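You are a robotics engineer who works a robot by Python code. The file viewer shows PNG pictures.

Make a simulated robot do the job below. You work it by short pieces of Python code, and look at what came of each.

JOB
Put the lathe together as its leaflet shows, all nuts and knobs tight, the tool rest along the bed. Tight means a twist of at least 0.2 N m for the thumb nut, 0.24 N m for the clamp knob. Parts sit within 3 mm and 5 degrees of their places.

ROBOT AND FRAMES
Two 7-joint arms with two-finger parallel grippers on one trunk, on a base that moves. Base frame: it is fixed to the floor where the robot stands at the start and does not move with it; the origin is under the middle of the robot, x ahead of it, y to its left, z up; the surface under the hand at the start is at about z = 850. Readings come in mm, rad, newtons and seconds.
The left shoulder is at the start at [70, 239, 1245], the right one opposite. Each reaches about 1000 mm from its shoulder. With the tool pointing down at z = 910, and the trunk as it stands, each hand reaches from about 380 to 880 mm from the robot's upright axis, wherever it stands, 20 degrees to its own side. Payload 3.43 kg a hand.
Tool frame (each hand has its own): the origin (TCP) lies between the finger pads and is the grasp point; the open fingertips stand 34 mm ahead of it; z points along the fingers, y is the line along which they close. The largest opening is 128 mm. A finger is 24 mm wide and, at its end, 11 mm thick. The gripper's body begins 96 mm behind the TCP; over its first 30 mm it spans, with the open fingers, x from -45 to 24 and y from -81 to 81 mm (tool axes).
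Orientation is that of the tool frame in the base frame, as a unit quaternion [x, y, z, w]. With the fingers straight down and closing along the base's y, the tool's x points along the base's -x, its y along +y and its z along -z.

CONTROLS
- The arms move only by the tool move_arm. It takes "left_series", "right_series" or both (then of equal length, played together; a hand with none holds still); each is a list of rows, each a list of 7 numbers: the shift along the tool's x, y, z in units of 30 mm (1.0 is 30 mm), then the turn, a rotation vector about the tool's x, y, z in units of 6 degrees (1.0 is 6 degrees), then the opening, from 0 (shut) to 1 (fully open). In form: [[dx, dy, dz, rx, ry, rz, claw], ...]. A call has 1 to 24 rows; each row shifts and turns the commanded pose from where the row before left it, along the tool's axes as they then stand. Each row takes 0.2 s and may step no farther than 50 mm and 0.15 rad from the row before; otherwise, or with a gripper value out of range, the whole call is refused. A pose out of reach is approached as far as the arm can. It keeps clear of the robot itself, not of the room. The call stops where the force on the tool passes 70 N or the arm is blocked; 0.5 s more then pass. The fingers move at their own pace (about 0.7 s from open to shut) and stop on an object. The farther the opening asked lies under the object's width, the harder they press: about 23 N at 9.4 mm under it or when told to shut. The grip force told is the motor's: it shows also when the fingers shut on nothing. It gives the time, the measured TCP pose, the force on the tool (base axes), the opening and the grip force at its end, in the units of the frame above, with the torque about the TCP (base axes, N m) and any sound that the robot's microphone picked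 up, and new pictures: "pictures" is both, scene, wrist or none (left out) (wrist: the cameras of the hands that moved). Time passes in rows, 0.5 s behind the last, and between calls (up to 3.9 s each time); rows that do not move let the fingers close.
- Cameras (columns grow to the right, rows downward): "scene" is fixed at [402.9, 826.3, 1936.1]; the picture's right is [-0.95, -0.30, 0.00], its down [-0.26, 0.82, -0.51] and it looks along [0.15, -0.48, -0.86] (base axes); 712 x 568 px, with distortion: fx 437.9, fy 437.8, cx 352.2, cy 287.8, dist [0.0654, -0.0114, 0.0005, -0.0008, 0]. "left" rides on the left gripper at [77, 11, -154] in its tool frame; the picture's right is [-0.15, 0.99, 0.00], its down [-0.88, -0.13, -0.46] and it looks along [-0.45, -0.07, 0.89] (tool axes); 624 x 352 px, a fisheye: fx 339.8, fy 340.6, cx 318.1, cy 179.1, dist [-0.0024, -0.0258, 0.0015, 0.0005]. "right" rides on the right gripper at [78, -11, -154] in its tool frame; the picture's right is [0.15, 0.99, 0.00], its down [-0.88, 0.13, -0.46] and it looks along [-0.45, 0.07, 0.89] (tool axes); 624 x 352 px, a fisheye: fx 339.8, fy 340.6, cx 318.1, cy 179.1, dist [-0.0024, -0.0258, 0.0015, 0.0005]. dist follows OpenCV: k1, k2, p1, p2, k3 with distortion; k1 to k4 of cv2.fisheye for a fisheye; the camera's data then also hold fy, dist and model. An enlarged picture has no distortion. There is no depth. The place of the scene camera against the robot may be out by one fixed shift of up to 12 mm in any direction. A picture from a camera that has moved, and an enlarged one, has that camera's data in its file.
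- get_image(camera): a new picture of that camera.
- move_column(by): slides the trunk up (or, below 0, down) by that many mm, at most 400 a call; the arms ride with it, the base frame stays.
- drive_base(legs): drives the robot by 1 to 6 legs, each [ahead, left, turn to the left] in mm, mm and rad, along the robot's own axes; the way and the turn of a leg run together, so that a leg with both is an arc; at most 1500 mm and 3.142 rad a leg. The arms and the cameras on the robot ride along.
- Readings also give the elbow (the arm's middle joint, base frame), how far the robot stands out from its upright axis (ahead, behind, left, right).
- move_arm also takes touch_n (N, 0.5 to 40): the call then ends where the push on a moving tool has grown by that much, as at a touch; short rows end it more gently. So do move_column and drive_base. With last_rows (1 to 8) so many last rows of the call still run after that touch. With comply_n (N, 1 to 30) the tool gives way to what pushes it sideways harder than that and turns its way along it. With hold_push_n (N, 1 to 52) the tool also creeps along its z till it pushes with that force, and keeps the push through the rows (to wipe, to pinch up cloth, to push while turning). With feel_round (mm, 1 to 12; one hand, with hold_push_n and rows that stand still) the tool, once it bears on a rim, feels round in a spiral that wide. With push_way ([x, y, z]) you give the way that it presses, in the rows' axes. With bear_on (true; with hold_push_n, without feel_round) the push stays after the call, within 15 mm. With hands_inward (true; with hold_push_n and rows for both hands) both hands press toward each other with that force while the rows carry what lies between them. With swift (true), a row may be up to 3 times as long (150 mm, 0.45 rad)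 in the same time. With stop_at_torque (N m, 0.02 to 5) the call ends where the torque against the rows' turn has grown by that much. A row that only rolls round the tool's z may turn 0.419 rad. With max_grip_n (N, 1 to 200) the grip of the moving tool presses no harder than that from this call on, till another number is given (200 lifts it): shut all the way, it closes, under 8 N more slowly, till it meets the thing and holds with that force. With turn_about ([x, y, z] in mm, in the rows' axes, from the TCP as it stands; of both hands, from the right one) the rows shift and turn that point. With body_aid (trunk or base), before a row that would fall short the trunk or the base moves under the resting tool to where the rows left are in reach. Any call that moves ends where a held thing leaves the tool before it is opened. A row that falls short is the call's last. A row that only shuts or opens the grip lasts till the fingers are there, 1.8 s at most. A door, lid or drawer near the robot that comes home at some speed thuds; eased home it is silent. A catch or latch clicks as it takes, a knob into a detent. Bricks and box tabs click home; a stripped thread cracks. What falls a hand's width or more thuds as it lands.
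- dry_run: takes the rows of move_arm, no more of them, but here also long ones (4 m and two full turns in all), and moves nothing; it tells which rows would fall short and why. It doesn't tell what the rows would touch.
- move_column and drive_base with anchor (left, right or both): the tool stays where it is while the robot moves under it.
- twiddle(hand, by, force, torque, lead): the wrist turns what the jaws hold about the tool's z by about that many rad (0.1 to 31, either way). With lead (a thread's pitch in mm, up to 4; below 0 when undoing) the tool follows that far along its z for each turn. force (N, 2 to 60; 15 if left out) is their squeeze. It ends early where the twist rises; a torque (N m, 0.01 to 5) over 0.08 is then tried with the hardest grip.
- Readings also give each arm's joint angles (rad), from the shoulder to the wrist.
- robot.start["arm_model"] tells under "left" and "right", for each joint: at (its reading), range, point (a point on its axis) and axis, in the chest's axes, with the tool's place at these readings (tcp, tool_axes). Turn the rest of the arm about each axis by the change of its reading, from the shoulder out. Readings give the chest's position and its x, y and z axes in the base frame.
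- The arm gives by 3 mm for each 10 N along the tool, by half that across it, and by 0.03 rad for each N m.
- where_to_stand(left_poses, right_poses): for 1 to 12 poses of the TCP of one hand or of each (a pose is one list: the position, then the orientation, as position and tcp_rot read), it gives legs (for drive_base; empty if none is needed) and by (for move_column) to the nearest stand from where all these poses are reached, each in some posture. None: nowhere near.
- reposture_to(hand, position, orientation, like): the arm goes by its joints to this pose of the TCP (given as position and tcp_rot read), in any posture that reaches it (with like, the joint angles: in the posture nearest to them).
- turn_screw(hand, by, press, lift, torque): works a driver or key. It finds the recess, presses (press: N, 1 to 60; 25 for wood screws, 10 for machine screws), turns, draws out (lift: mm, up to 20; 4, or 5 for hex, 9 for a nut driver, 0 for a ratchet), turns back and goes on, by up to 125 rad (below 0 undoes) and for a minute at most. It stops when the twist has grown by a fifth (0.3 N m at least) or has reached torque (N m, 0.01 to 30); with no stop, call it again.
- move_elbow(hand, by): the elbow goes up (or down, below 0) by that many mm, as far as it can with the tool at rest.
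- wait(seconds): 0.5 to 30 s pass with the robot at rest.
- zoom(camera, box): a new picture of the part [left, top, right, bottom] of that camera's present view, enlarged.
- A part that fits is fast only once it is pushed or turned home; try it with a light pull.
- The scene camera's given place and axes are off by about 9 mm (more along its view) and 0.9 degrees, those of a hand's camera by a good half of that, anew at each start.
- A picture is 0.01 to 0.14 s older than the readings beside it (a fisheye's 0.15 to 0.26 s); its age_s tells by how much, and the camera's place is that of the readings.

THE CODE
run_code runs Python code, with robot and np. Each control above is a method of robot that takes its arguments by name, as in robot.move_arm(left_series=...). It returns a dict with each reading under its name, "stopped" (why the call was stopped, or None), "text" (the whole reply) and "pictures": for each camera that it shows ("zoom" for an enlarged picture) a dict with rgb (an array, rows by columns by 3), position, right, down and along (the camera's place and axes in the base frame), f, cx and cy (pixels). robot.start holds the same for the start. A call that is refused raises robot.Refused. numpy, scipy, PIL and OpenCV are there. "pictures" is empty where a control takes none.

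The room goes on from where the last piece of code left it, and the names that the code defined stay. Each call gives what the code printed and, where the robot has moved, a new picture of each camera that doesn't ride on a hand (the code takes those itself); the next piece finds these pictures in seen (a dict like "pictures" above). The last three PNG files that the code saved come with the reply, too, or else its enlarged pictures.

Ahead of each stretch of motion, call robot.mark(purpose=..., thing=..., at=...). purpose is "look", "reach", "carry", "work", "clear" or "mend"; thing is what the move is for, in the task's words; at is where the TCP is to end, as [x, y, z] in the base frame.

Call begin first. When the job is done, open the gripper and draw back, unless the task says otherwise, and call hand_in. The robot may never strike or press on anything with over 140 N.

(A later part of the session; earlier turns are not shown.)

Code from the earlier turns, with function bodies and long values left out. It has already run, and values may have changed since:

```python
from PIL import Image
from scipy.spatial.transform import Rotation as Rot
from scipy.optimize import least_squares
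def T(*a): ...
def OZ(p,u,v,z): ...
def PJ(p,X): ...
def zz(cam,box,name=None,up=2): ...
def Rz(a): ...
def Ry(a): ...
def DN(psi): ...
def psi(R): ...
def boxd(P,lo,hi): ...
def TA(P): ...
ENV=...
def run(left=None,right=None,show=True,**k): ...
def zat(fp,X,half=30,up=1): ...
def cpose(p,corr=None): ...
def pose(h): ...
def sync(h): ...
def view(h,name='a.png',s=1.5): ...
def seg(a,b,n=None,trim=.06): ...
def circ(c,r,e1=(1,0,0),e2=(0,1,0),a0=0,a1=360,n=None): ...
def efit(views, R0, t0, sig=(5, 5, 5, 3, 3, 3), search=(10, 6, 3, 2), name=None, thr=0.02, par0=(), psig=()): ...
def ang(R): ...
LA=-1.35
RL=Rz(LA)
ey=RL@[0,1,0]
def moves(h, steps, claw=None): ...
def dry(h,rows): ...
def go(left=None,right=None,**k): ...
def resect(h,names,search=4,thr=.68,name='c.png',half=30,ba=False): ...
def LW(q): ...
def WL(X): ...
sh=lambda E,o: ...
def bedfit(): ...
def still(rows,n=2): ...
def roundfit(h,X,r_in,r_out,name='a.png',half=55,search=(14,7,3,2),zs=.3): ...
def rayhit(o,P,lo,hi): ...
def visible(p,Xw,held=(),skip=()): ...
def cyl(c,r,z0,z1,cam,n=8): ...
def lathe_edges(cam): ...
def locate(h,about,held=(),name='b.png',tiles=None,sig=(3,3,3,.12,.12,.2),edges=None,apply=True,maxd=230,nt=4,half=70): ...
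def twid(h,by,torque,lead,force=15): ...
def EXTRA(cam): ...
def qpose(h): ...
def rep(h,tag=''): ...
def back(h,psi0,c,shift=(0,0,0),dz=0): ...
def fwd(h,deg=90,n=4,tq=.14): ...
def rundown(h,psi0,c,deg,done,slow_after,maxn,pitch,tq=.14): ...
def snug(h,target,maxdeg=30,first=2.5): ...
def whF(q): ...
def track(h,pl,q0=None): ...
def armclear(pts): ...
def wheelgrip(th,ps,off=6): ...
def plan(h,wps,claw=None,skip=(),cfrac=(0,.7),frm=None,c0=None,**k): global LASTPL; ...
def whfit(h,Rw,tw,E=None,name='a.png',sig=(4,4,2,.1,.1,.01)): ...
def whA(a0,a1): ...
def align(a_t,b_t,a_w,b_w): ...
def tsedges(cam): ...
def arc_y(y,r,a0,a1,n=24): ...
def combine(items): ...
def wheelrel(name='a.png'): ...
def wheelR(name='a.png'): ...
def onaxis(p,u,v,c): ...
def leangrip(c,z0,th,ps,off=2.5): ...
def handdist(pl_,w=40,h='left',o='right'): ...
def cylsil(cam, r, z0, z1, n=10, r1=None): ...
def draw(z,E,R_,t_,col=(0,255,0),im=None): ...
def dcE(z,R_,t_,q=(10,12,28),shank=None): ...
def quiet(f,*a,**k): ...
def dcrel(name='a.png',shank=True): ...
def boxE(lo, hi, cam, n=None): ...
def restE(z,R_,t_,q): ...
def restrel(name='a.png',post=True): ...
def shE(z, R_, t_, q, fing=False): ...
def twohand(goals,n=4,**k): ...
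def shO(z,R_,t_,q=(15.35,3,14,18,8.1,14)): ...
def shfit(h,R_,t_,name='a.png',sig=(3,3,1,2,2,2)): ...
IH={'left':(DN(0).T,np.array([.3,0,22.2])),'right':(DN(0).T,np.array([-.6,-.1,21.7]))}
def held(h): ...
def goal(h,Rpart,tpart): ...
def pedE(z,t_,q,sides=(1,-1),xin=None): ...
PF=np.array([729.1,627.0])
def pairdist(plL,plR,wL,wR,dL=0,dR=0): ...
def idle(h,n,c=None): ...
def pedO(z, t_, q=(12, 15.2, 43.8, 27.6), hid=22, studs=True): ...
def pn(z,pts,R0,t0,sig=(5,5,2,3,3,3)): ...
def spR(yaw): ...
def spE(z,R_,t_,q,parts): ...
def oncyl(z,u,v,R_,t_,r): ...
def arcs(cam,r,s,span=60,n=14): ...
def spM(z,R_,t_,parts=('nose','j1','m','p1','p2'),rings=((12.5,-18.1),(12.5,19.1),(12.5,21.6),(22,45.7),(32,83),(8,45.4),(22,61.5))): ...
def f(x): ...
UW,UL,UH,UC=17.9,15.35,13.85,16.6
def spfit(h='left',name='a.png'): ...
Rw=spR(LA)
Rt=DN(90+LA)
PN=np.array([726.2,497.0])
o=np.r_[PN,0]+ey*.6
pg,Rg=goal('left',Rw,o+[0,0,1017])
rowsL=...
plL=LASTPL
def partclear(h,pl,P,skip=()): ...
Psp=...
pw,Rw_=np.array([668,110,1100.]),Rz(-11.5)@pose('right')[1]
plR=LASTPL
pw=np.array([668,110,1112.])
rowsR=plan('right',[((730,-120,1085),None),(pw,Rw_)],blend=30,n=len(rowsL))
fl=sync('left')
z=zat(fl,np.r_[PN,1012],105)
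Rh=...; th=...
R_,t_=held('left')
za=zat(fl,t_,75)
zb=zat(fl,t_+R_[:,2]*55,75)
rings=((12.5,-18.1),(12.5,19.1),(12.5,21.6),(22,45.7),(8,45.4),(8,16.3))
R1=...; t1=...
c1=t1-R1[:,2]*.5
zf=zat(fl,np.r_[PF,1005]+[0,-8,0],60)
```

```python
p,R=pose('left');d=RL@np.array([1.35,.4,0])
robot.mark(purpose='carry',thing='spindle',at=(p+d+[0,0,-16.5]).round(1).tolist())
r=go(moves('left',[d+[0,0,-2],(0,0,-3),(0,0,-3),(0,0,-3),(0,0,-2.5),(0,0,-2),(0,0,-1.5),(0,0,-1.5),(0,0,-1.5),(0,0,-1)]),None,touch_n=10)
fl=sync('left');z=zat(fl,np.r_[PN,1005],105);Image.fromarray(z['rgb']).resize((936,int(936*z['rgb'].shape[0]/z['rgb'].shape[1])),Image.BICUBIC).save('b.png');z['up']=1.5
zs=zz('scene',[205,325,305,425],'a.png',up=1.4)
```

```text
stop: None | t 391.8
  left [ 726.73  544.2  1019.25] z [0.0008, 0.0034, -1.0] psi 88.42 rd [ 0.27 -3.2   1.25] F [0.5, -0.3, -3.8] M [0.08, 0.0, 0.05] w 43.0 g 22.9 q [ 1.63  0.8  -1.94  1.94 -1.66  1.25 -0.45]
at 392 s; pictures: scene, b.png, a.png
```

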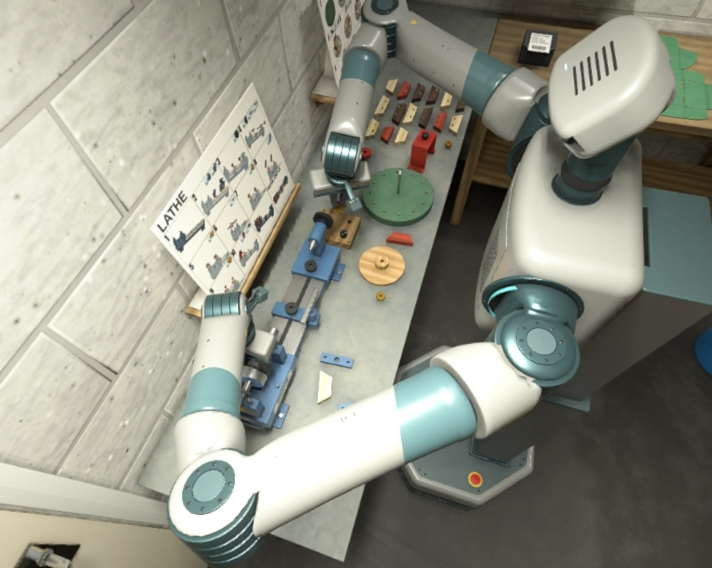

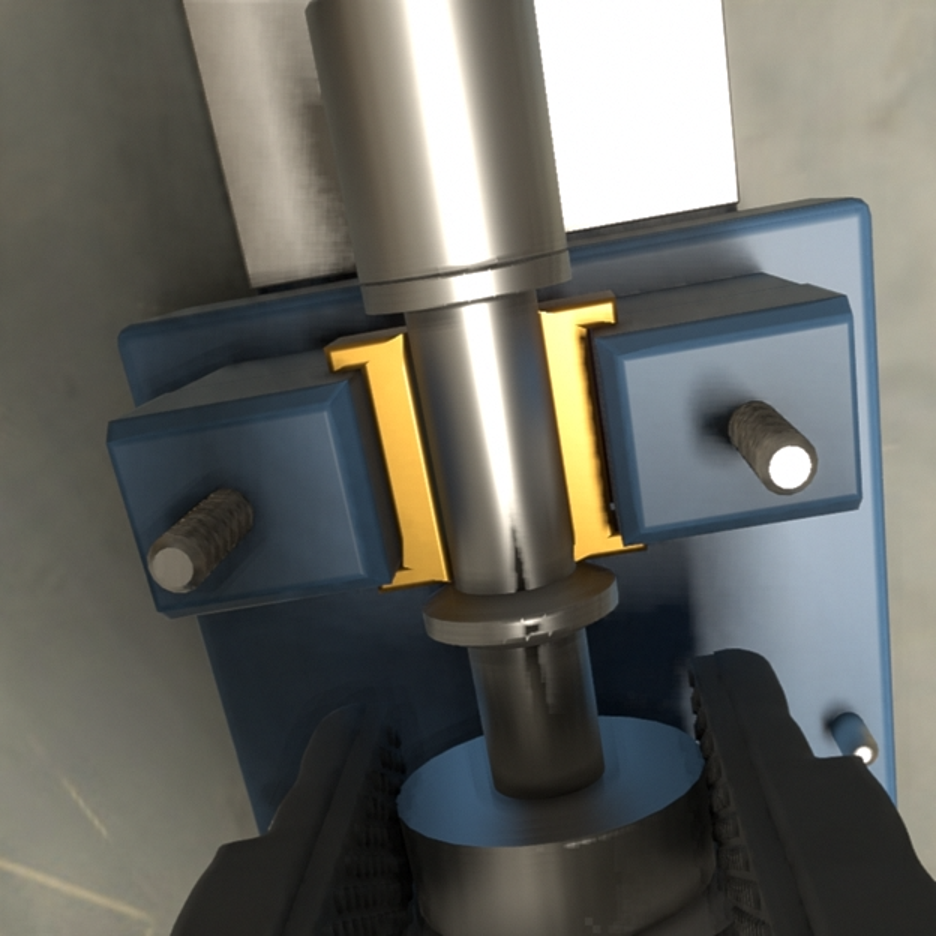

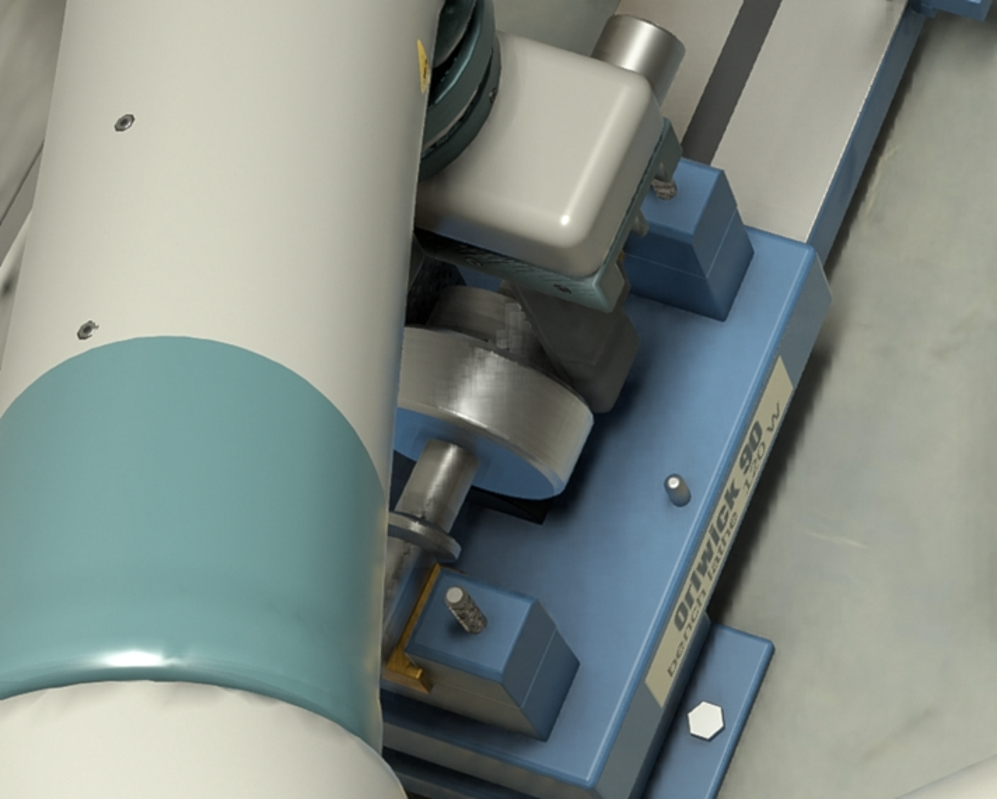

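```python
r=go(still(moves('left',[(0,0,-1.3),(0,0,-1.2)]),2),None)
fl=sync('left');z=zat(fl,np.r_[PN,1005],105);z['up']=1
R_,t_=held('left');za=zat(fl,t_,75)
Rh,th,_=efit([(za,[seg((sx*14,-11,0),(sx*14,11,0),12) for sx in(1,-1)]+[seg((sx*9,sy*UL,0),(sx*UW,sy*UL,0),8) for sx in(1,-1) for sy in(-1,)]+[seg((sx*UW,-UL,0),(sx*UW,-UL+3,0),4) for sx in(1,-1)]+[circ((sx*31,0,40.6),2.1,n=12) for sx in(1,-1)]),(z,[circ((sx*31,0,40.6),2.1,n=12) for sx in(1,-1)])],RL,np.r_[PN,999.3],sig=(3,3,3,.2,.2,.5),search=(20,12,6,3,2),name='a.png',thr=.012)
print(th,Rh.T@(t_-R_[:,2]*.5-th))
```

```text
stop: None | t 392.7
  left [ 726.67  544.11 1019.12] z [0.0021, 0.0041, -1.0] psi 88.47 rd [ 0.33 -3.21  1.18] F [1.0, 1.5, 4.5] M [0.07, 0.01, 0.06] w 43.0 g 23.1 q [ 1.63  0.8  -1.94  1.94 -1.66  1.25 -0.45]
   left_mean force: [1.35, 0.48, 4.03] / right_mean force: [-0.24, 0.2, -0.86]
fit d [-0.67  1.43 -2.58  0.05  0.06  0.54] par [] n 86 / 96 med 0.40 in1 0.78
[725.56 498.45 996.72] [-0.09 -1.24  0.3 ]
at 393 s; pictures: scene, a.png
```

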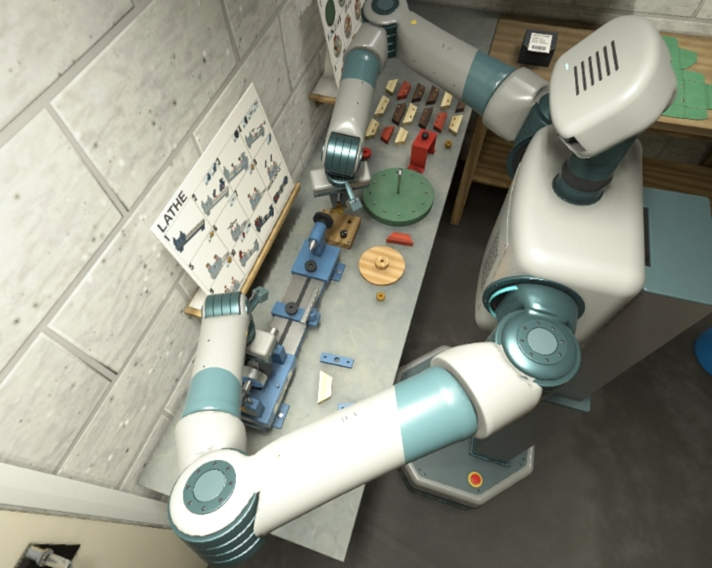

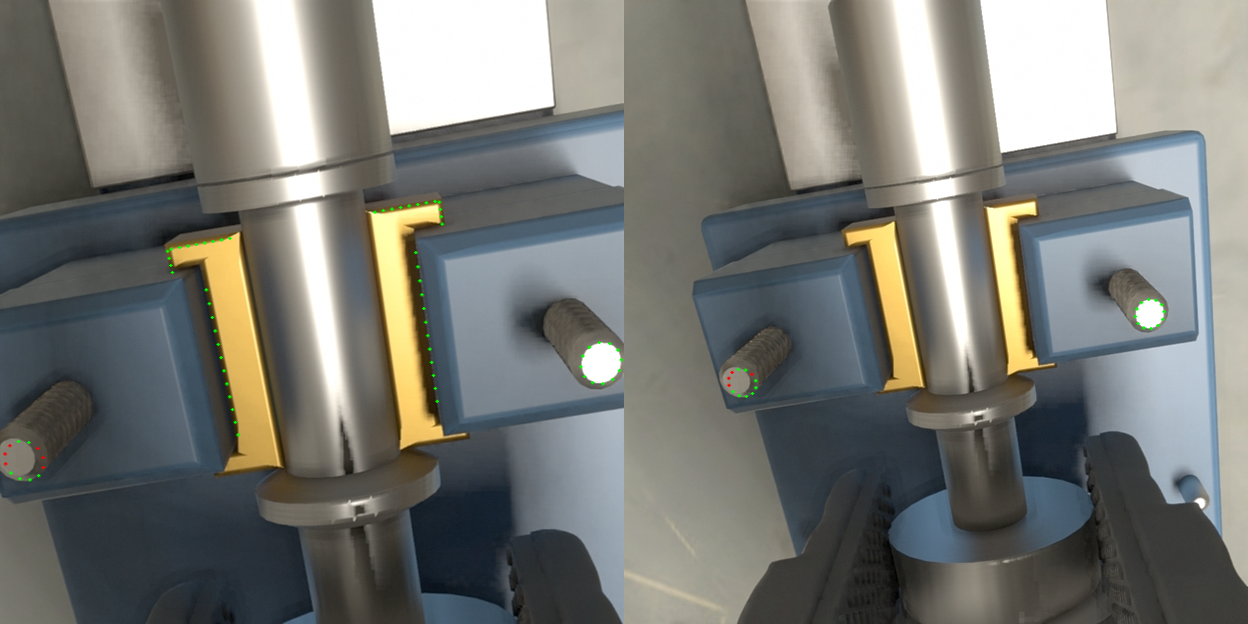

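```python
def uE(z,R_,t_,q=None,cup=True,hid=()):
    # upper shell, origin at the middle of its top face: the outline of top and of the faces that the camera sees
    cam=R_.T@(cpose(z)[1]-t_);E=[];wb=14.
    sx=np.sign(cam[0]);sy=np.sign(cam[1]);tf=2.9
    if abs(cam[1])>UL+8:
        E+=[seg((s*9,sy*UL,-UH+.1),(s*UW,sy*UL,-UH+.1),6,.1) for s in(1,-1)]+[seg((-UW,sy*(UL-.2),-.2),(UW,sy*(UL-.2),-.2),16)]
        E+=[seg((-sx*UW,sy*UL,-1),(-sx*UW,sy*UL,-UH),6,.1)]
        if abs(cam[0])<UW:E+=[seg((sx*UW,sy*UL,-1),(sx*UW,sy*UL,-UH),6,.1)]
    if abs(cam[0])>UW+8:
        E+=[seg((sx*wb,-UL+tf+3,-UH+.1),(sx*wb,UL-tf-3,-UH+.1),10,.1),seg((sx*(wb-.2),-UL+tf,-.2),(sx*(wb-.2),UL-tf,-.2),12,.1)]
        E+=[seg((sx*UW,s*UL,-UH+.1),(sx*UW,s*(UL-tf),-UH+.1),3,.2) for s in(1,-1)]+[seg((sx*UW,-sy*UL,-1),(sx*UW,-sy*UL,-UH),6,.1)]
    if cup:E+=[circ((0,0,UC),2,n=12),arcs(cam,6,0.05,60,10)]
    return E
def ufit(h,R_=None,t_=None,name='a.png',sig=(2,2,1.5,3,3,3),half=48,**k):
    if R_ is None:R_,t_=held(h)
    z=zat(sync(h),t_,half);R1,t1,_=efit([(z,uE(z,R_,t_,**k))],R_,t_,sig=sig,search=(22,12,6,3,2),name=name,thr=.008);p,R=pose(h);print(h,'ushell',t1,ang(R1),'in tool',R.T@(t1-p));return R1,t1
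R1,t1=ufit('right');im=Image.open('a.png');im.resize((936,936),Image.BICUBIC).save('a.png')
```

```text
fit d [ 1.   -1.6  -2.46  0.68  0.25  0.14] par [] n 85 / 90 med 0.37 in1 0.92
right ushell [ 669.72  100.64 1071.17] [ 1.    0.14 -1.06] in tool [ 5.23  0.05 41.99]
at 393 s; pictures: a.png
```

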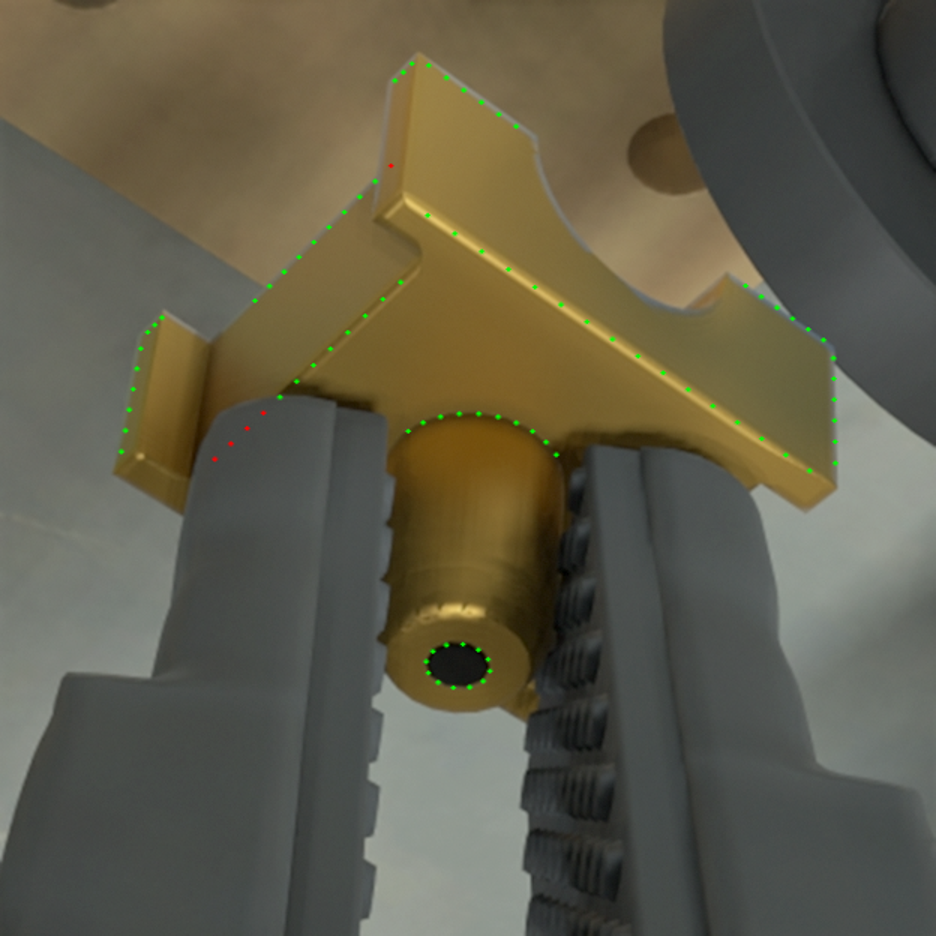

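```python
p,R=pose('right');Ra=Rot.from_rotvec(np.radians([.5,.1,-1.1])).as_matrix();IH['right']=(R.T@Ra,np.array([5.4,.05,41.5]))
def addenv(n,lo,hi):
    a=TA(LW(lo))[0];b=TA(LW(hi))[0];ENV[n]=(np.minimum(a,b).tolist(),np.maximum(a,b).tolist())
addenv('spindle',(-12.5,230,986),(12.5,437,1011.5));addenv('pulley',(-32,326,966),(32,366,1031));ENV['spin0']=(TA([548,620,850])[0].tolist(),TA([597,785,905])[0].tolist())
print(ENV['spin0'])
pg,Rg=goal('right',RL,np.r_[PN,1030.5]);print(pg,psi(Rg),Rg[:,2])
rowsR=plan('right',[((700,400,1112),Rg),(pg+[0,0,42],Rg),(pg,Rg)],blend=20,step=38);plR=LASTPL
Pu=np.array([[sx*18,sy*15.4,z_,0] for sx in(1,-1,0) for sy in(1,-1,0) for z_ in(0,-14)]);partclear('right',plR,Pu)
p,R=pose('left');UB1=np.array([492.2,646.8,864.5]);R1g=DN(103.7);c1=54/128
rowsL0=moves('left',[(0,0,1.5)])+[[0,0,0,0,0,0,c1]]
rowsL=plan('left',[(p+[0,0,70],R),((620,600,1090),DN(95)),((500,645,990),R1g),((492.2,646.8,925),R1g)],claw=28/128,c0=c1,cfrac=(.3,.9),blend=25,skip=['pulley','spindle']);plL=LASTPL
print(dry('left',rowsL0+rowsL),dry('right',rowsR));print(pairdist(plL,plR,50,11,0,5))
```

```text
([533.2408375626261, 632.7386578639787, 850.0], [578.3398754457623, 798.8472873267957, 905.0])
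[ 720.93  506.4  1070.94] -60.78523245930666 [ 0.18 -0.33 -0.93]
right 13 rows; clear: [('s1', 6, 12, [12, -17, 26]), ('s2', 10, 12, [-12, 17, 34]), ('pedN', 23, 12, [12, -5, 34]), ('spindle', 23, 12, [12, 17, 34])] arm (127, 'leaf', 5) q [ 1.56 -0.42 -1.78  1.09 -1.69  1.71 -0.57]
 part: [('pedN', (4, 12)), ('spindle', (5, 12)), ('s1', (7, 11)), ('s2', (13, 12)), ('shN', (17, 12)), ('wheel', (29, 0))]
left 14 rows; clear: [('shN', 23, 0, [12, -27, 34]), ('pedN', 26, 0, [12, -38, 26]), ('spin0', 28, 12, [12, -26, 34]), ('s3', 30, 4, [-12, -37, 34])] arm (100, 'leaf', 0) q [ 1.41  1.27 -2.17  2.44 -2.22  1.15 -0.  ]
dry right right hand would fall short: row 9, 10, 11, 12 (row 9: the arm would meet the other arm; short by 27.0 mm and 0.0 rad; no clear posture reaches the last pose from here; it does with the base 100.0 mm ahead and 0.0 to the left; with body_aid the robot looks for a place from which the rows are in reach)
True False
[205, 203, 204, 209, 217, 210, 183, 158, 137, 126, 121, 112, 109, 92, 77, 70, 63, 61]
at 393 s; pictures: scene
```

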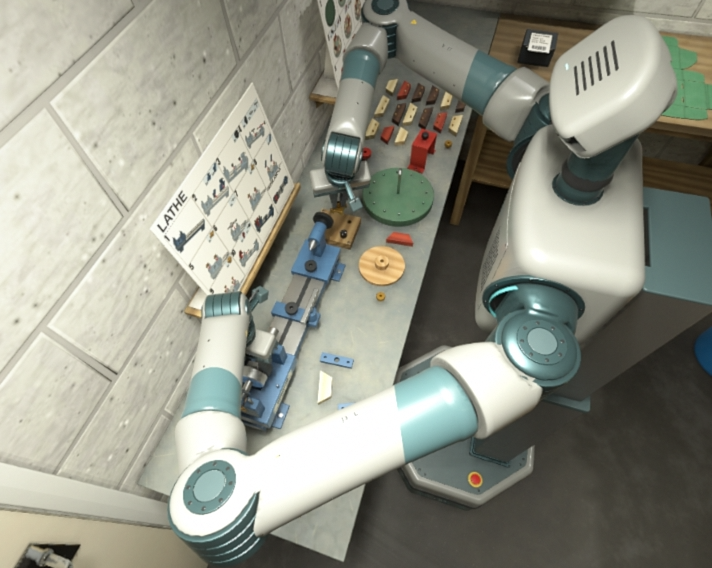

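```python
def pad(a,b):
    n=max(len(a),len(b));f=lambda r:r+[[0,0,0,0,0,0,r[-1][6]]]*(n-len(r));return f(a),f(b)
def merge(rows,k):
    out=[]
    for i in range(0,len(rows),k):
        p=np.zeros(3);R=np.eye(3)
        for r in rows[i:i+k]:p=p+R@np.array(r[:3]);R=R@Rot.from_rotvec(np.radians(np.array(r[3:6])*6)).as_matrix()
        out.append([*map(float,p),*map(float,np.degrees(Rot.from_matrix(R).as_rotvec())/6),r[6]])
    return out
def dry2(L,R_):
    L,R_=pad(L,R_);k=int(np.ceil(len(L)/24));r=robot.dry_run(left_series=merge(L,k),right_series=merge(R_,k));ok='fall short' not in r['text']
    if not ok:print(r['text'][:900])
    return ok
def go2(L,R_,**k):
    assert dry2(L,R_),'not in reach';return run(L,R_,**k)
L,R_=pad(rowsL0+rowsL,idle('right',8)+rowsR)
print(robot.dry_run(left_series=L,right_series=R_)['text'][:900])
```

```text
every row is in reach
at 393 s; pictures: scene
```

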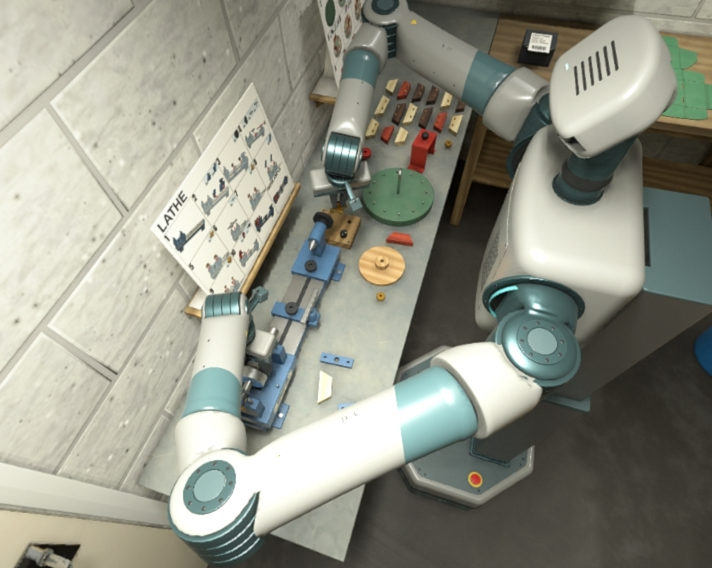

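```python
robot.mark(purpose='clear',thing='spindle',at=[727,544,1089])
r=run(rowsL0,None,show=False)
robot.mark(purpose='carry',thing='upper bearing shell (near pedestal); left hand goes to the other upper shell',at=pg.round(1).tolist())
r=go2(rowsL,idle('right',6)+still(rowsR,1))
view('right','a.png')
z=zat(sync('right'),np.r_[PN,1018],105);Image.fromarray(z['rgb']).resize((936,int(936*z['rgb'].shape[0]/z['rgb'].shape[1])),Image.BICUBIC).save('b.png');z['up']=1.5
view('left','c.png')
```

```text
stop: None | t 398.4
  left [491.74 645.97 921.44] z [-0.0008, -0.0056, -1.0] psi 103.72 rd [0.36 0.13 0.36] F [-0.3, 0.6, 0.1] M [-0.01, -0.01, -0.02] w 27.9 g 0.1 q [ 1.38  1.25 -2.15  2.43 -2.23  1.15  0.01]
  right [ 720.45  504.4  1069.33] z [0.1876, -0.3316, -0.9246] psi -60.89 rd [1.05 0.   0.07] F [-1.0, 0.4, -1.7] M [0.01, -0.01, -0.04] w 10.9 g 22.8 q [ 1.52 -0.4  -1.73  1.11 -1.77  1.75 -0.57]
at 398 s; pictures: scene, a.png, b.png, c.png
```

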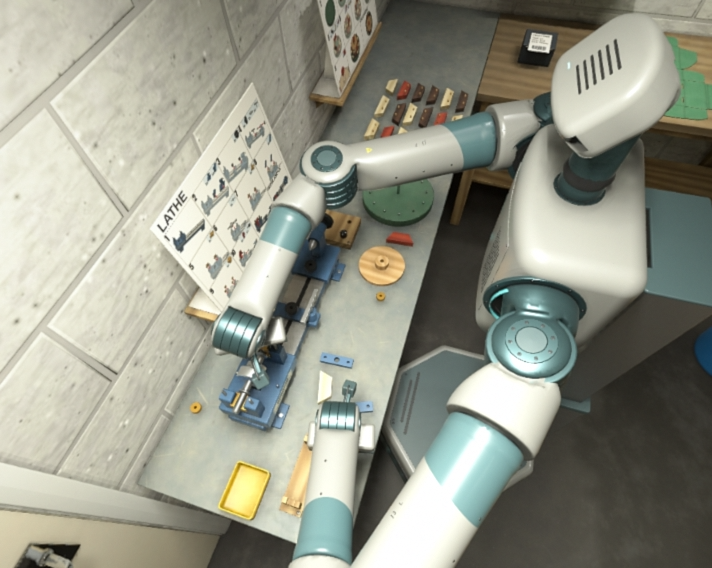

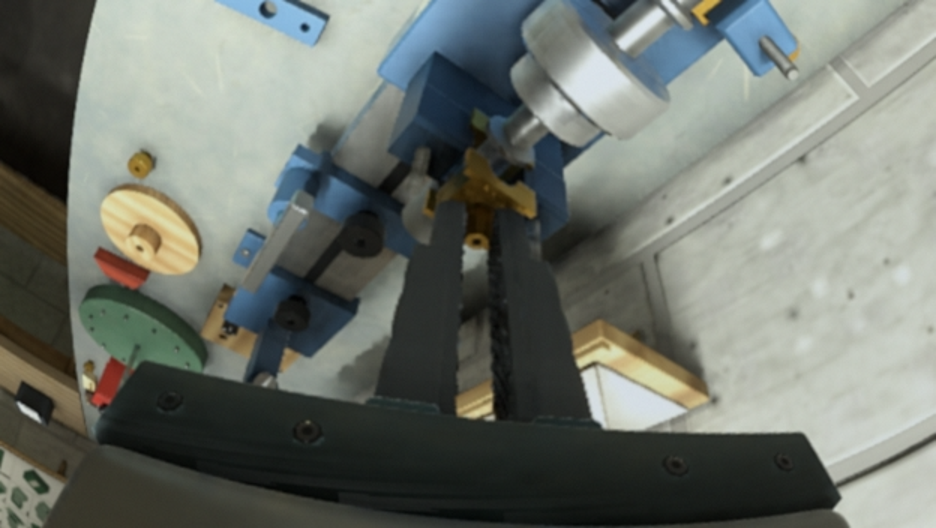

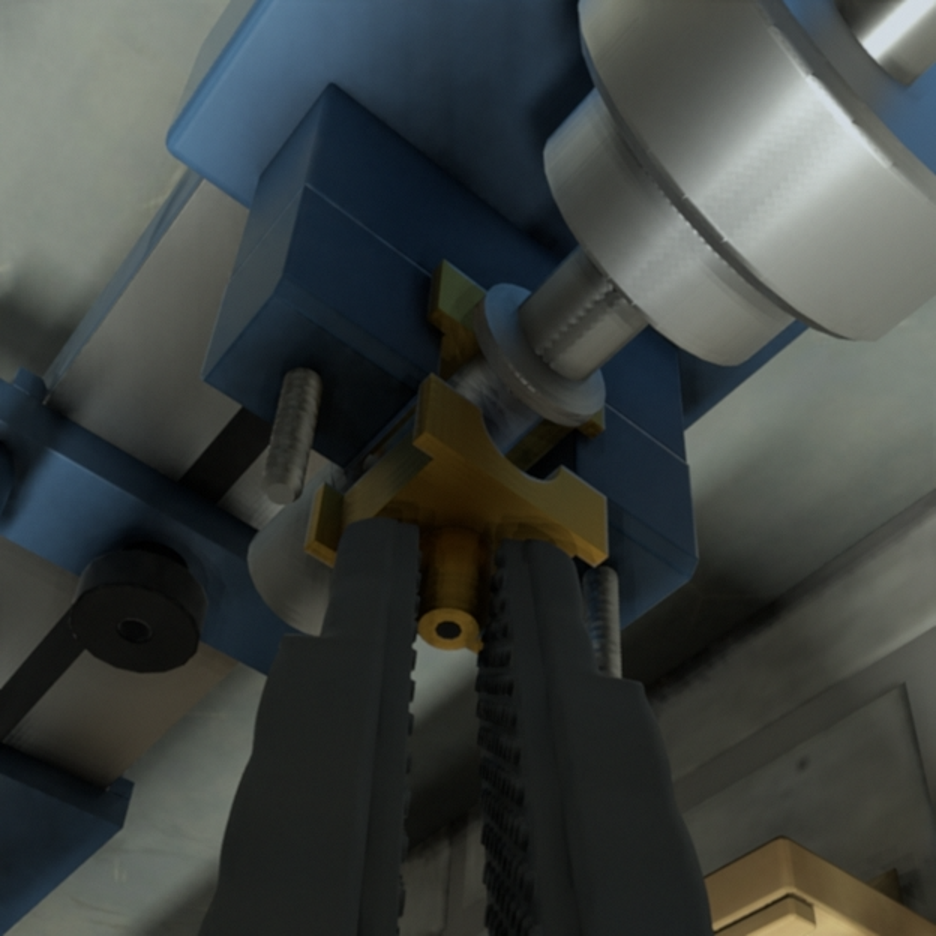

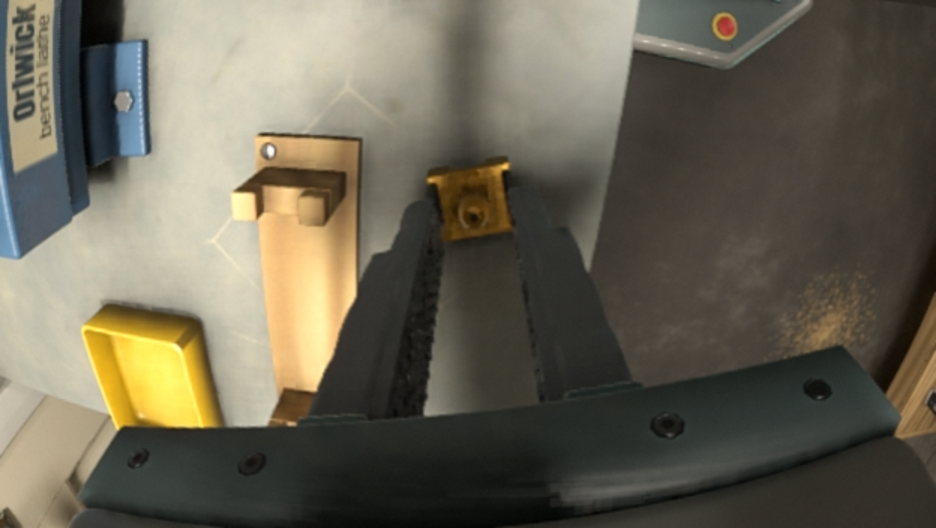

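```python
def big(z,name,W=1100,g=.6):
    im=(255*(z['rgb']/255.)**g).astype(np.uint8);z['up']=W/im.shape[1];Image.fromarray(im).resize((W,int(round(im.shape[0]*z['up']))),Image.BICUBIC).save(name);return z
z=big(zat(sync('right'),np.r_[PN,1012],66),'a.png',1248)
zs=zz('scene',[245,325,295,375],'b.png',up=1.3)
```

```text
at 398 s; pictures: a.png, b.png
```

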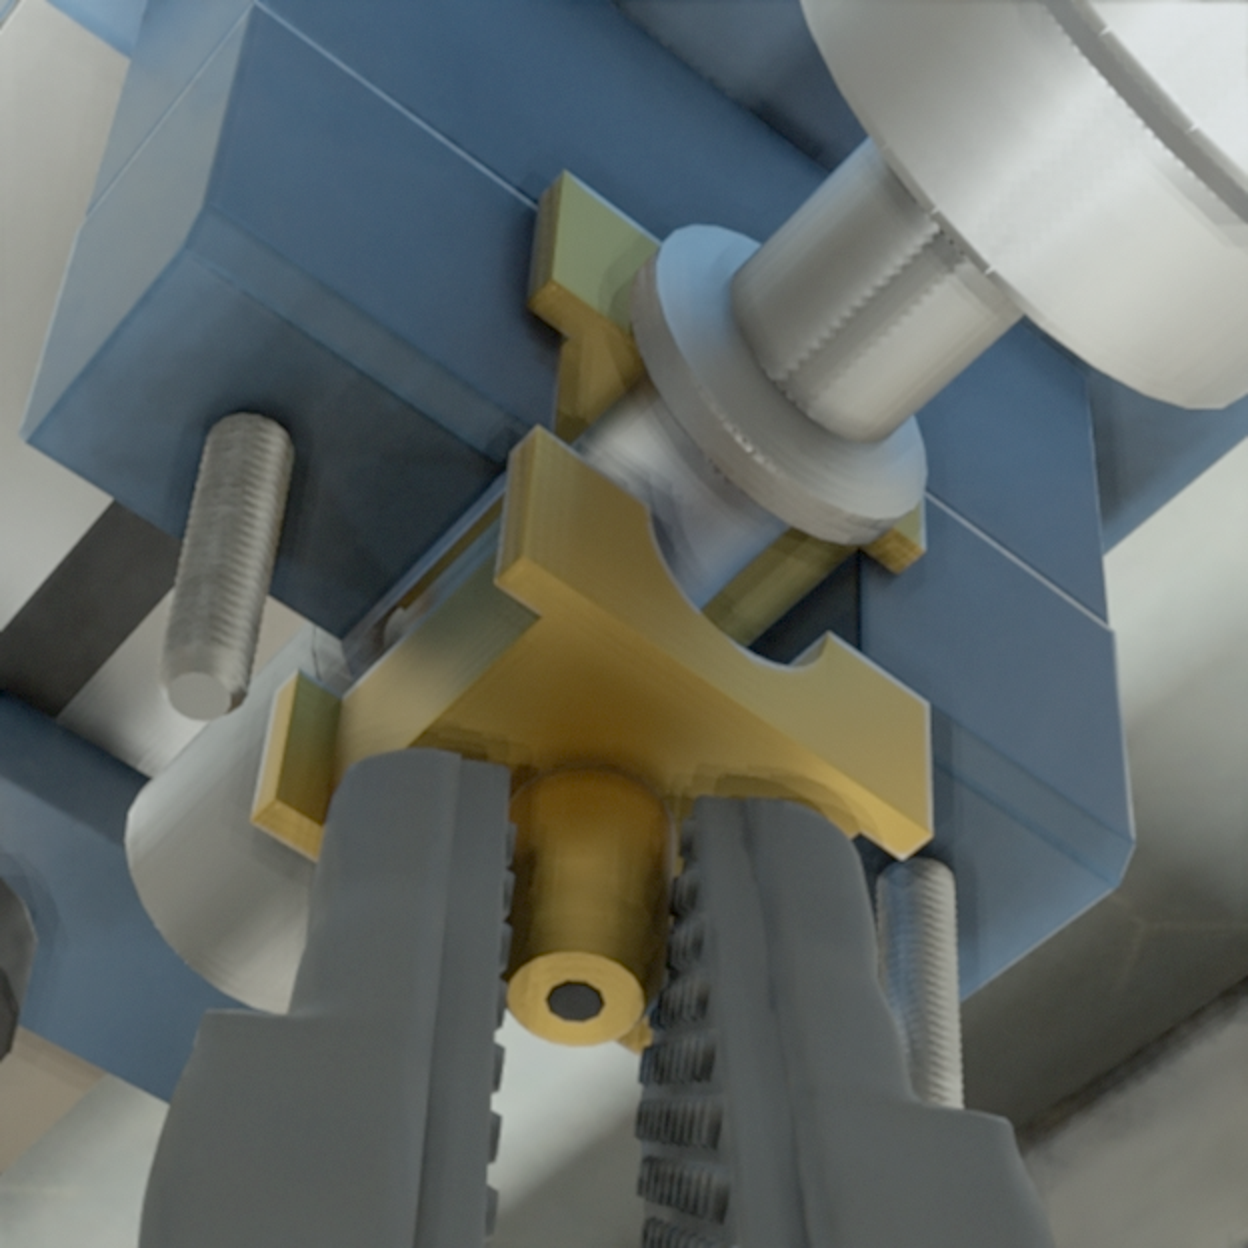

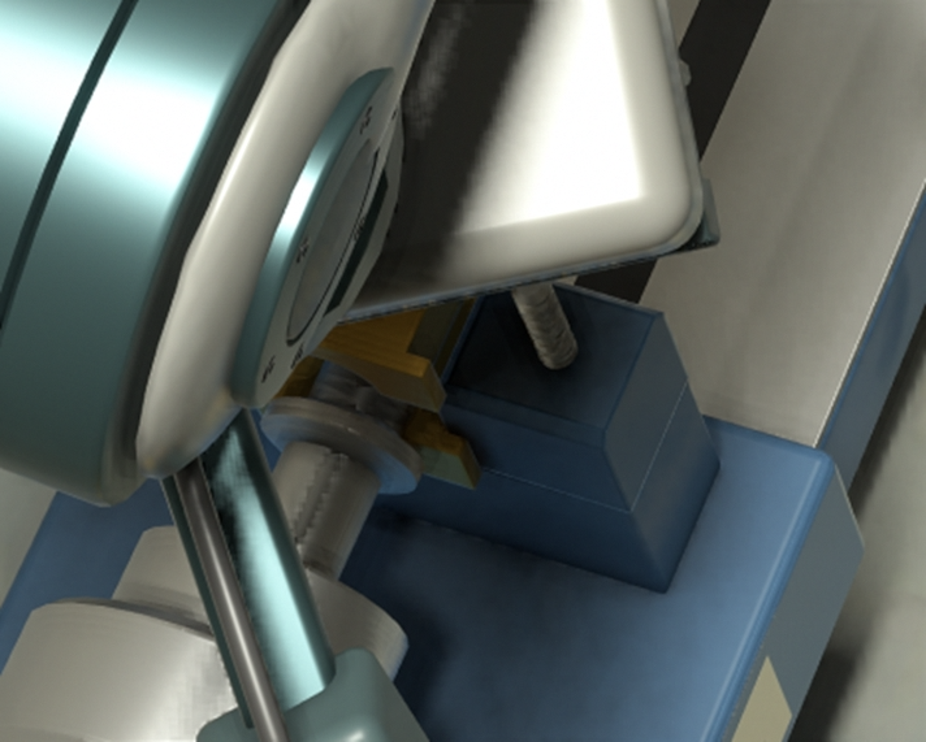

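```python
Rl,tl=pn(z,[((-UW,UL,-14),566,170),((-UW,UL,0),551,282),((-UW,UL-2.9,0),528,305),((UW,UL,0),926,551),((UW,UL-2.9,0),897,574),((-45,12,-14),254,2),((45,12,-14),1111,631),((-45,-12,-14),84,222),((-31,0,40.6),199,695)],RL,np.r_[PN,999],sig=(4,4,4,.3,.3,.4))
Rh,th=held('right');print('model',th)
Ru,tu=pn(z,[((-UW,UL,-UH),538,424),((-UW,UL,0),521,559),((-UW,UL-2.9,0),496,583),((UW,UL,-UH),930,704),((UW,UL,0),933,836),((UW,UL-2.9,0),902,860),((-UW,-UL,0),251,819),((-UW,-UL+2.9,-UH),299,670),((0,0,UC),575,1001)],Rh,th,sig=(2,2,2,2,2,2))
print(tl,ang(Rl),tu,ang(Ru));print('rel bottom',Rl.T@(tu-Ru[:,2]*UH-tl))
for nm,(zz_,u,v,X) in {'lo b':(zs,474,488,tl+Rl@[-UW,UL,-14]),'up b':(zs,440,413,tu+Ru@[-UW,UL,-UH]),'up t':(zs,427,376,tu+Ru@[-UW,UL,0]),'ped':(zs,630,511,tl+Rl@[-45,12,-14])}.items():print(nm,OZ(zz_,u,v,X[2])-X)
```

```text
rms px 6.863567757428081
model [ 725.85  495.03 1028.91]
rms px 1.303271412703134
[728.59 491.54 991.71] [ 1.1  -0.43 -0.89] [ 725.37  495.56 1029.67] [ 0.13 -0.66 -1.71]
rel bottom [-2.94  4.46 24.05]
lo b [0.23 2.16 0.  ]
up b [0.43 0.48 0.  ]
up t [0.08 0.14 0.  ]
ped [2.36 1.76 0.  ]
at 398 s; pictures: none, as the robot has not moved
```

```python
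def f(x):
    R=RL@Rot.from_rotvec(np.radians(x[3:6])).as_matrix();hw,zs_,H,dx,dy=x[6:];o=np.array([dx,dy,0])
    P=np.array([(-UW,UL,-H),(-UW,UL,0),(-UW,UL-2.9,0),(UW,UL,0),(UW,UL-2.9,0),o+(-hw,12,zs_),o+(hw,12,zs_),o+(-hw,-12,zs_),o+(-31,0,40.6)])
    uv=np.array([(566,170),(551,282),(528,305),(926,551),(897,574),(254,2),(1111,631),(84,222),(199,695)])
    return np.r_[(PJ(z,P@R.T+x[:3])-uv).ravel()/2,(x[:3]-np.r_[PN,999])/3,x[3:6]/.3,(hw-44)/1,(zs_+13)/3,(H-14)/1,dx/.5,dy/.3]
s=least_squares(f,np.r_[PN,999,0,0,0,44,-13,14,0,0]);print(s.x,s.fun[:18].round(1))
tl=s.x[:3];print('rel bottom',RL.T@(tu-Ru[:,2]*UH-tl))
for nm,(zz_,u,v,X) in {'lo b':(zs,474,488,tl+RL@[-UW,UL,-s.x[8]]),'up b':(zs,440,413,tu+Ru@[-UW,UL,-UH]),'up t':(zs,427,376,tu+Ru@[-UW,UL,0]),'ped':(zs,630,511,tl+RL@[-s.x[6],12,s.x[7]])}.items():print(nm,OZ(zz_,u,v,X[2])-X)
print('lo',T(z,566,170,zs,474,488),'\nup',T(z,538,424,zs,440,413))
```

```text
[726.17 494.79 997.26   0.23  -0.28  -0.08  43.09 -14.33  14.34   0.2   -0.33] [-0.1  0.1  1.2 -0.4  0.1  1.5 -1.4 -0.5 -0.1 -0.5  1.7 -1.7  0.6 -0.4 -1.8  1.9 -0.2 -0.1]
rel bottom [-0.65  0.78 18.56]
lo b [0.99 0.68 0.  ]
up b [0.43 0.48 0.  ]
up t [0.08 0.14 0.  ]
ped [ 1.29  0.21 -0.  ]
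lo (array([708.03, 512.41, 986.42]), array([0.43, 0.43])) 
up (array([ 707.79,  512.36, 1016.94]), array([0.29, 0.29]))
at 398 s; pictures: none, as the robot has not moved
```

```python
p,R=pose('right');d=RL@np.array([.4,-.3,0])
robot.mark(purpose='carry',thing='upper bearing shell (near pedestal)',at=(p+d+[0,0,-17.5]).round(1).tolist())
r=go(None,moves('right',[d+[0,0,-2],(0,0,-2.5),(0,0,-2.5),(0,0,-3),(0,0,-3),(0,0,-2.5),(0,0,-2),(0,0,-1.5),(0,0,-1.5),(0,0,-1.5),(0,0,-1.5)]),touch_n=10)
z=big(zat(sync('right'),np.r_[PN,1008],66),'a.png',900)
zl=big(zat(sync('left'),UB1,42),'b.png',900,.8)
```

```text
stop: stopped in row 11 (right hand): the force on the tool changed by as much as was asked; the commanded pose now lies on the row's line, as far along as the tool got | t 401.2
  right [ 722.66  504.38 1052.65] z [0.1815, -0.3349, -0.9246] psi -61.01 rd [-0.86 -0.18  0.35] F [-2.3, 0.1, -0.3] M [-0.05, 0.07, -0.02] w 10.9 g 23.2 q [ 1.47 -0.4  -1.71  1.09 -1.82  1.76 -0.59]
at 401 s; pictures: scene, a.png, b.png
```

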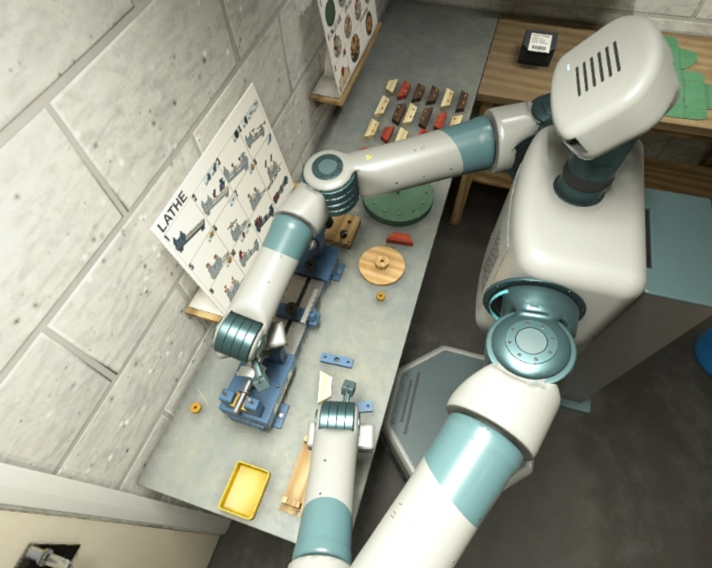

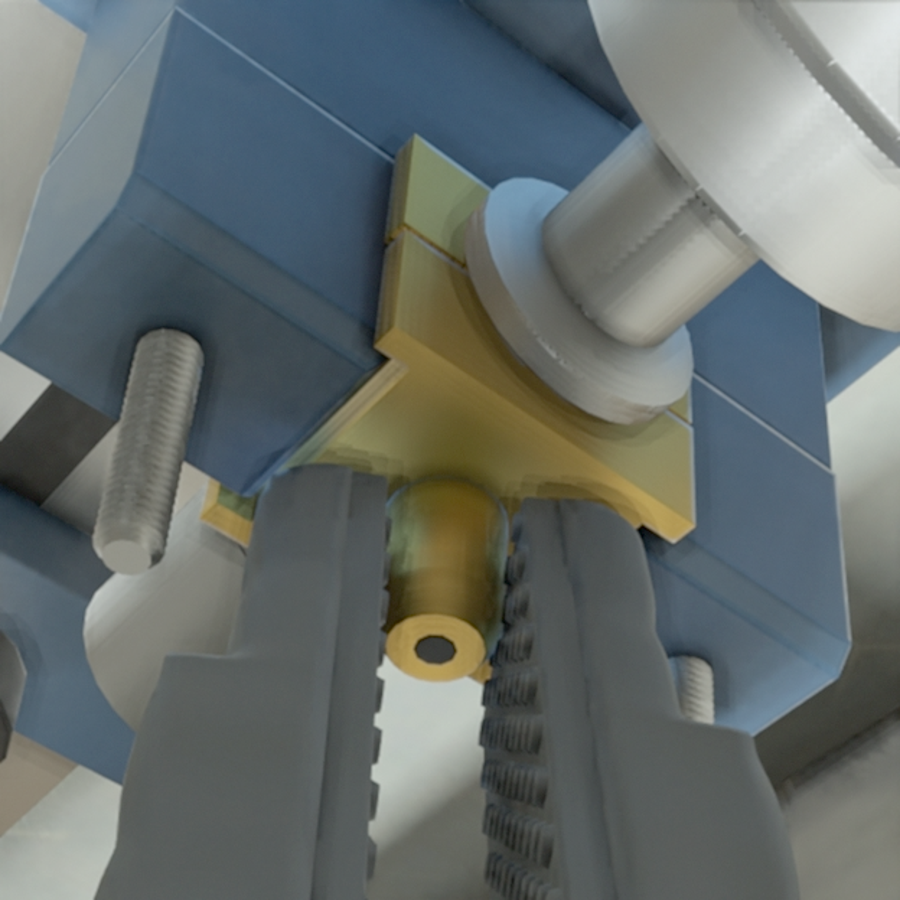

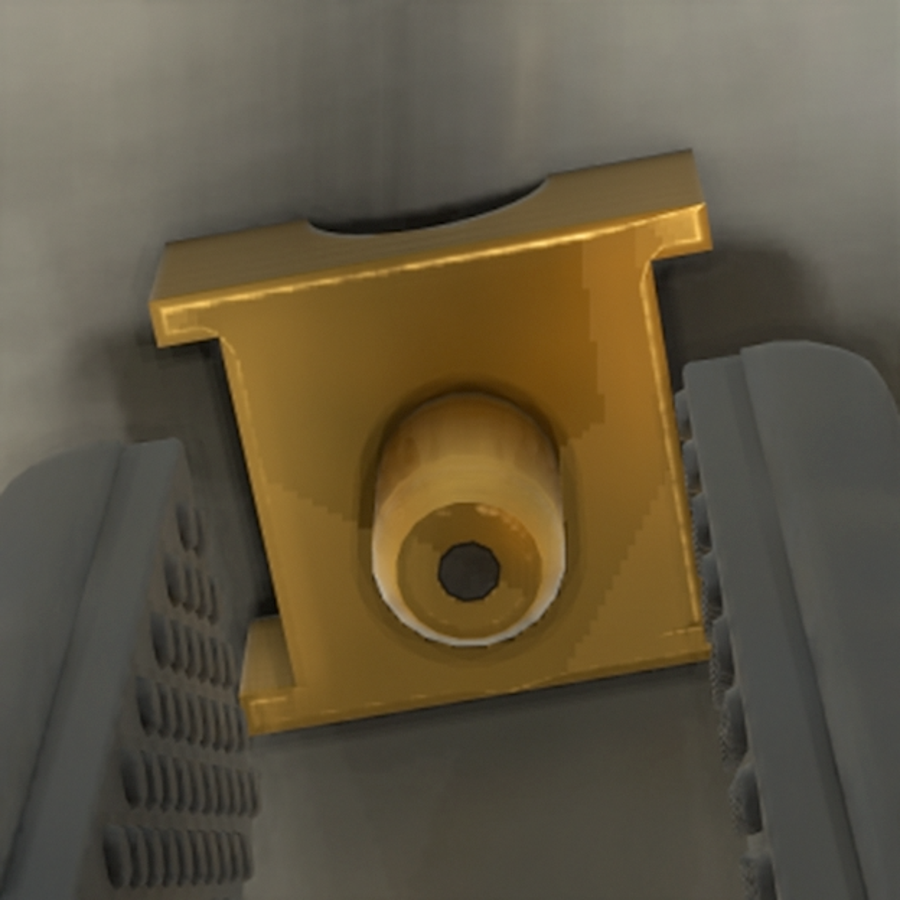

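```python
Ru1,tu1=pn(zl,[((UW,-UL,-UH),166,242),((-UW,-UL,-UH),692,148),((UW,-UL,0),149,301),((-UW,-UL,0),707,201),((UW,-UL+2.9,0),158,348),((-UW,-UL+2.9,0),713,249),((0,0,UC),469,572)],Rz(15.1),UB1,sig=(4,4,1.5,.3,.3,3))
print(tu1,ang(Ru1))
gU=np.r_[tu1[:2],864.5+3.5+34];RU=DN(ang(Ru1)[2]+90)
rowsL=plan('left',[(gU,RU)],claw=22/128,n=4,skip=['table'])
p,R=pose('right');c1=17/128
addenv('ubN',(-18,265,999),(18,296,1013));addenv('cupN',(-6,274.4,1013),(6,286.4,1030))
C1=np.array([582,429.2,861.6]);RC=DN(3.6)
rowsR0=[[0,0,0,0,0,0,c1]]
rowsR=plan('right',[(p+[0,0,50],R),((650,455,1095),Rz(-30)@Ry(-11)@DN(0)),((590,432,985),RC),(C1+[0,0,52],RC)],claw=40/128,c0=c1,cfrac=(.35,.9),blend=18,skip=['ubN','cupN','pedN','spindle','shN']);plR=LASTPL
print(pairdist([],plR,22,30),dry2(rowsL,rowsR0+rowsR))
```

```text
rms px 1.0334514598320812
[491.55 647.34 865.23] [ 0.02  0.02 15.21]
left 4 rows; clear: [('spin0', 28, 3, [13, -27, -10])] arm (174, 's3', 3) q [ 1.34  1.23 -2.16  2.39 -2.27  1.12  0.05]
right 14 rows; clear: [('s1', 4, 0, [12, -20, 26]), ('s2', 6, 0, [-12, 20, 34]), ('pulley', 29, 0, [12, 20, 26]), ('table', 30, 13, [-12, 20, 34])] arm (114, 's1', 13) q [ 1.24 -0.04 -1.82  1.74 -1.94  1.41 -1.36]
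[63, 65, 56, 59, 61, 71, 80, 84, 76, 64, 60, 59, 58, 58] True
at 401 s; pictures: scene
```

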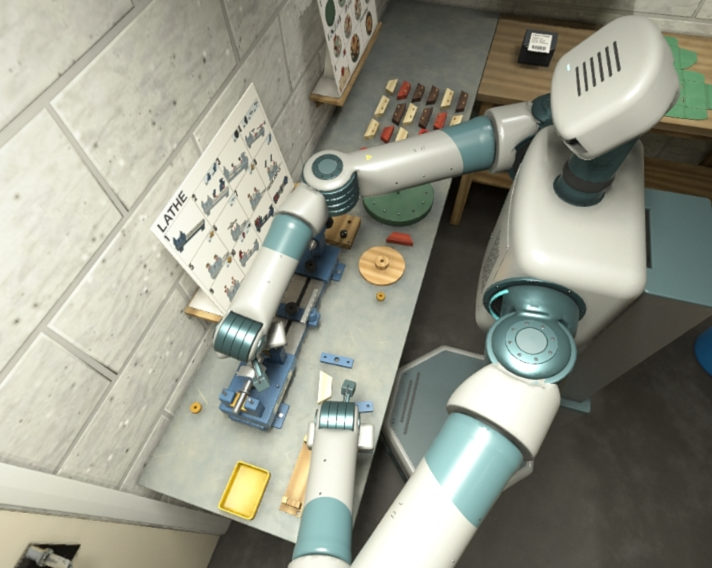

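```python
robot.mark(purpose='clear',thing='upper bearing shell (near pedestal)',at=(p+[0,0,50]).round(1).tolist())
r=run(None,rowsR0,show=False)
robot.mark(purpose='reach',thing='cap (right hand); upper bearing shell (left hand)',at=(C1+[0,0,52]).round(1).tolist())
r=go2(rowsL,rowsR)
zl=big(zat(sync('left'),tu1,48),'b.png',800,.8);view('right','a.png')
```

```text
stop: None | t 405.4
  left [492.32 646.01 902.32] z [-0.001, 0.0018, -1.0] psi 105.11 rd [0.48 0.59 0.68] F [-0.5, 0.1, -0.2] M [0.0, -0.02, 0.0] w 21.9 g 0.1 q [ 1.33  1.23 -2.15  2.39 -2.28  1.12  0.05]
  right [580.57 428.57 914.62] z [-0.0019, 0.0013, -1.0] psi 3.78 rd [ 1.73 -1.07 -2.12] F [-0.2, 0.3, 0.3] M [-0.04, -0.04, 0.01] w 40.6 g 0.1 q [ 1.28 -0.05 -1.87  1.74 -1.91  1.35 -1.34]
at 405 s; pictures: scene, b.png, a.png
```

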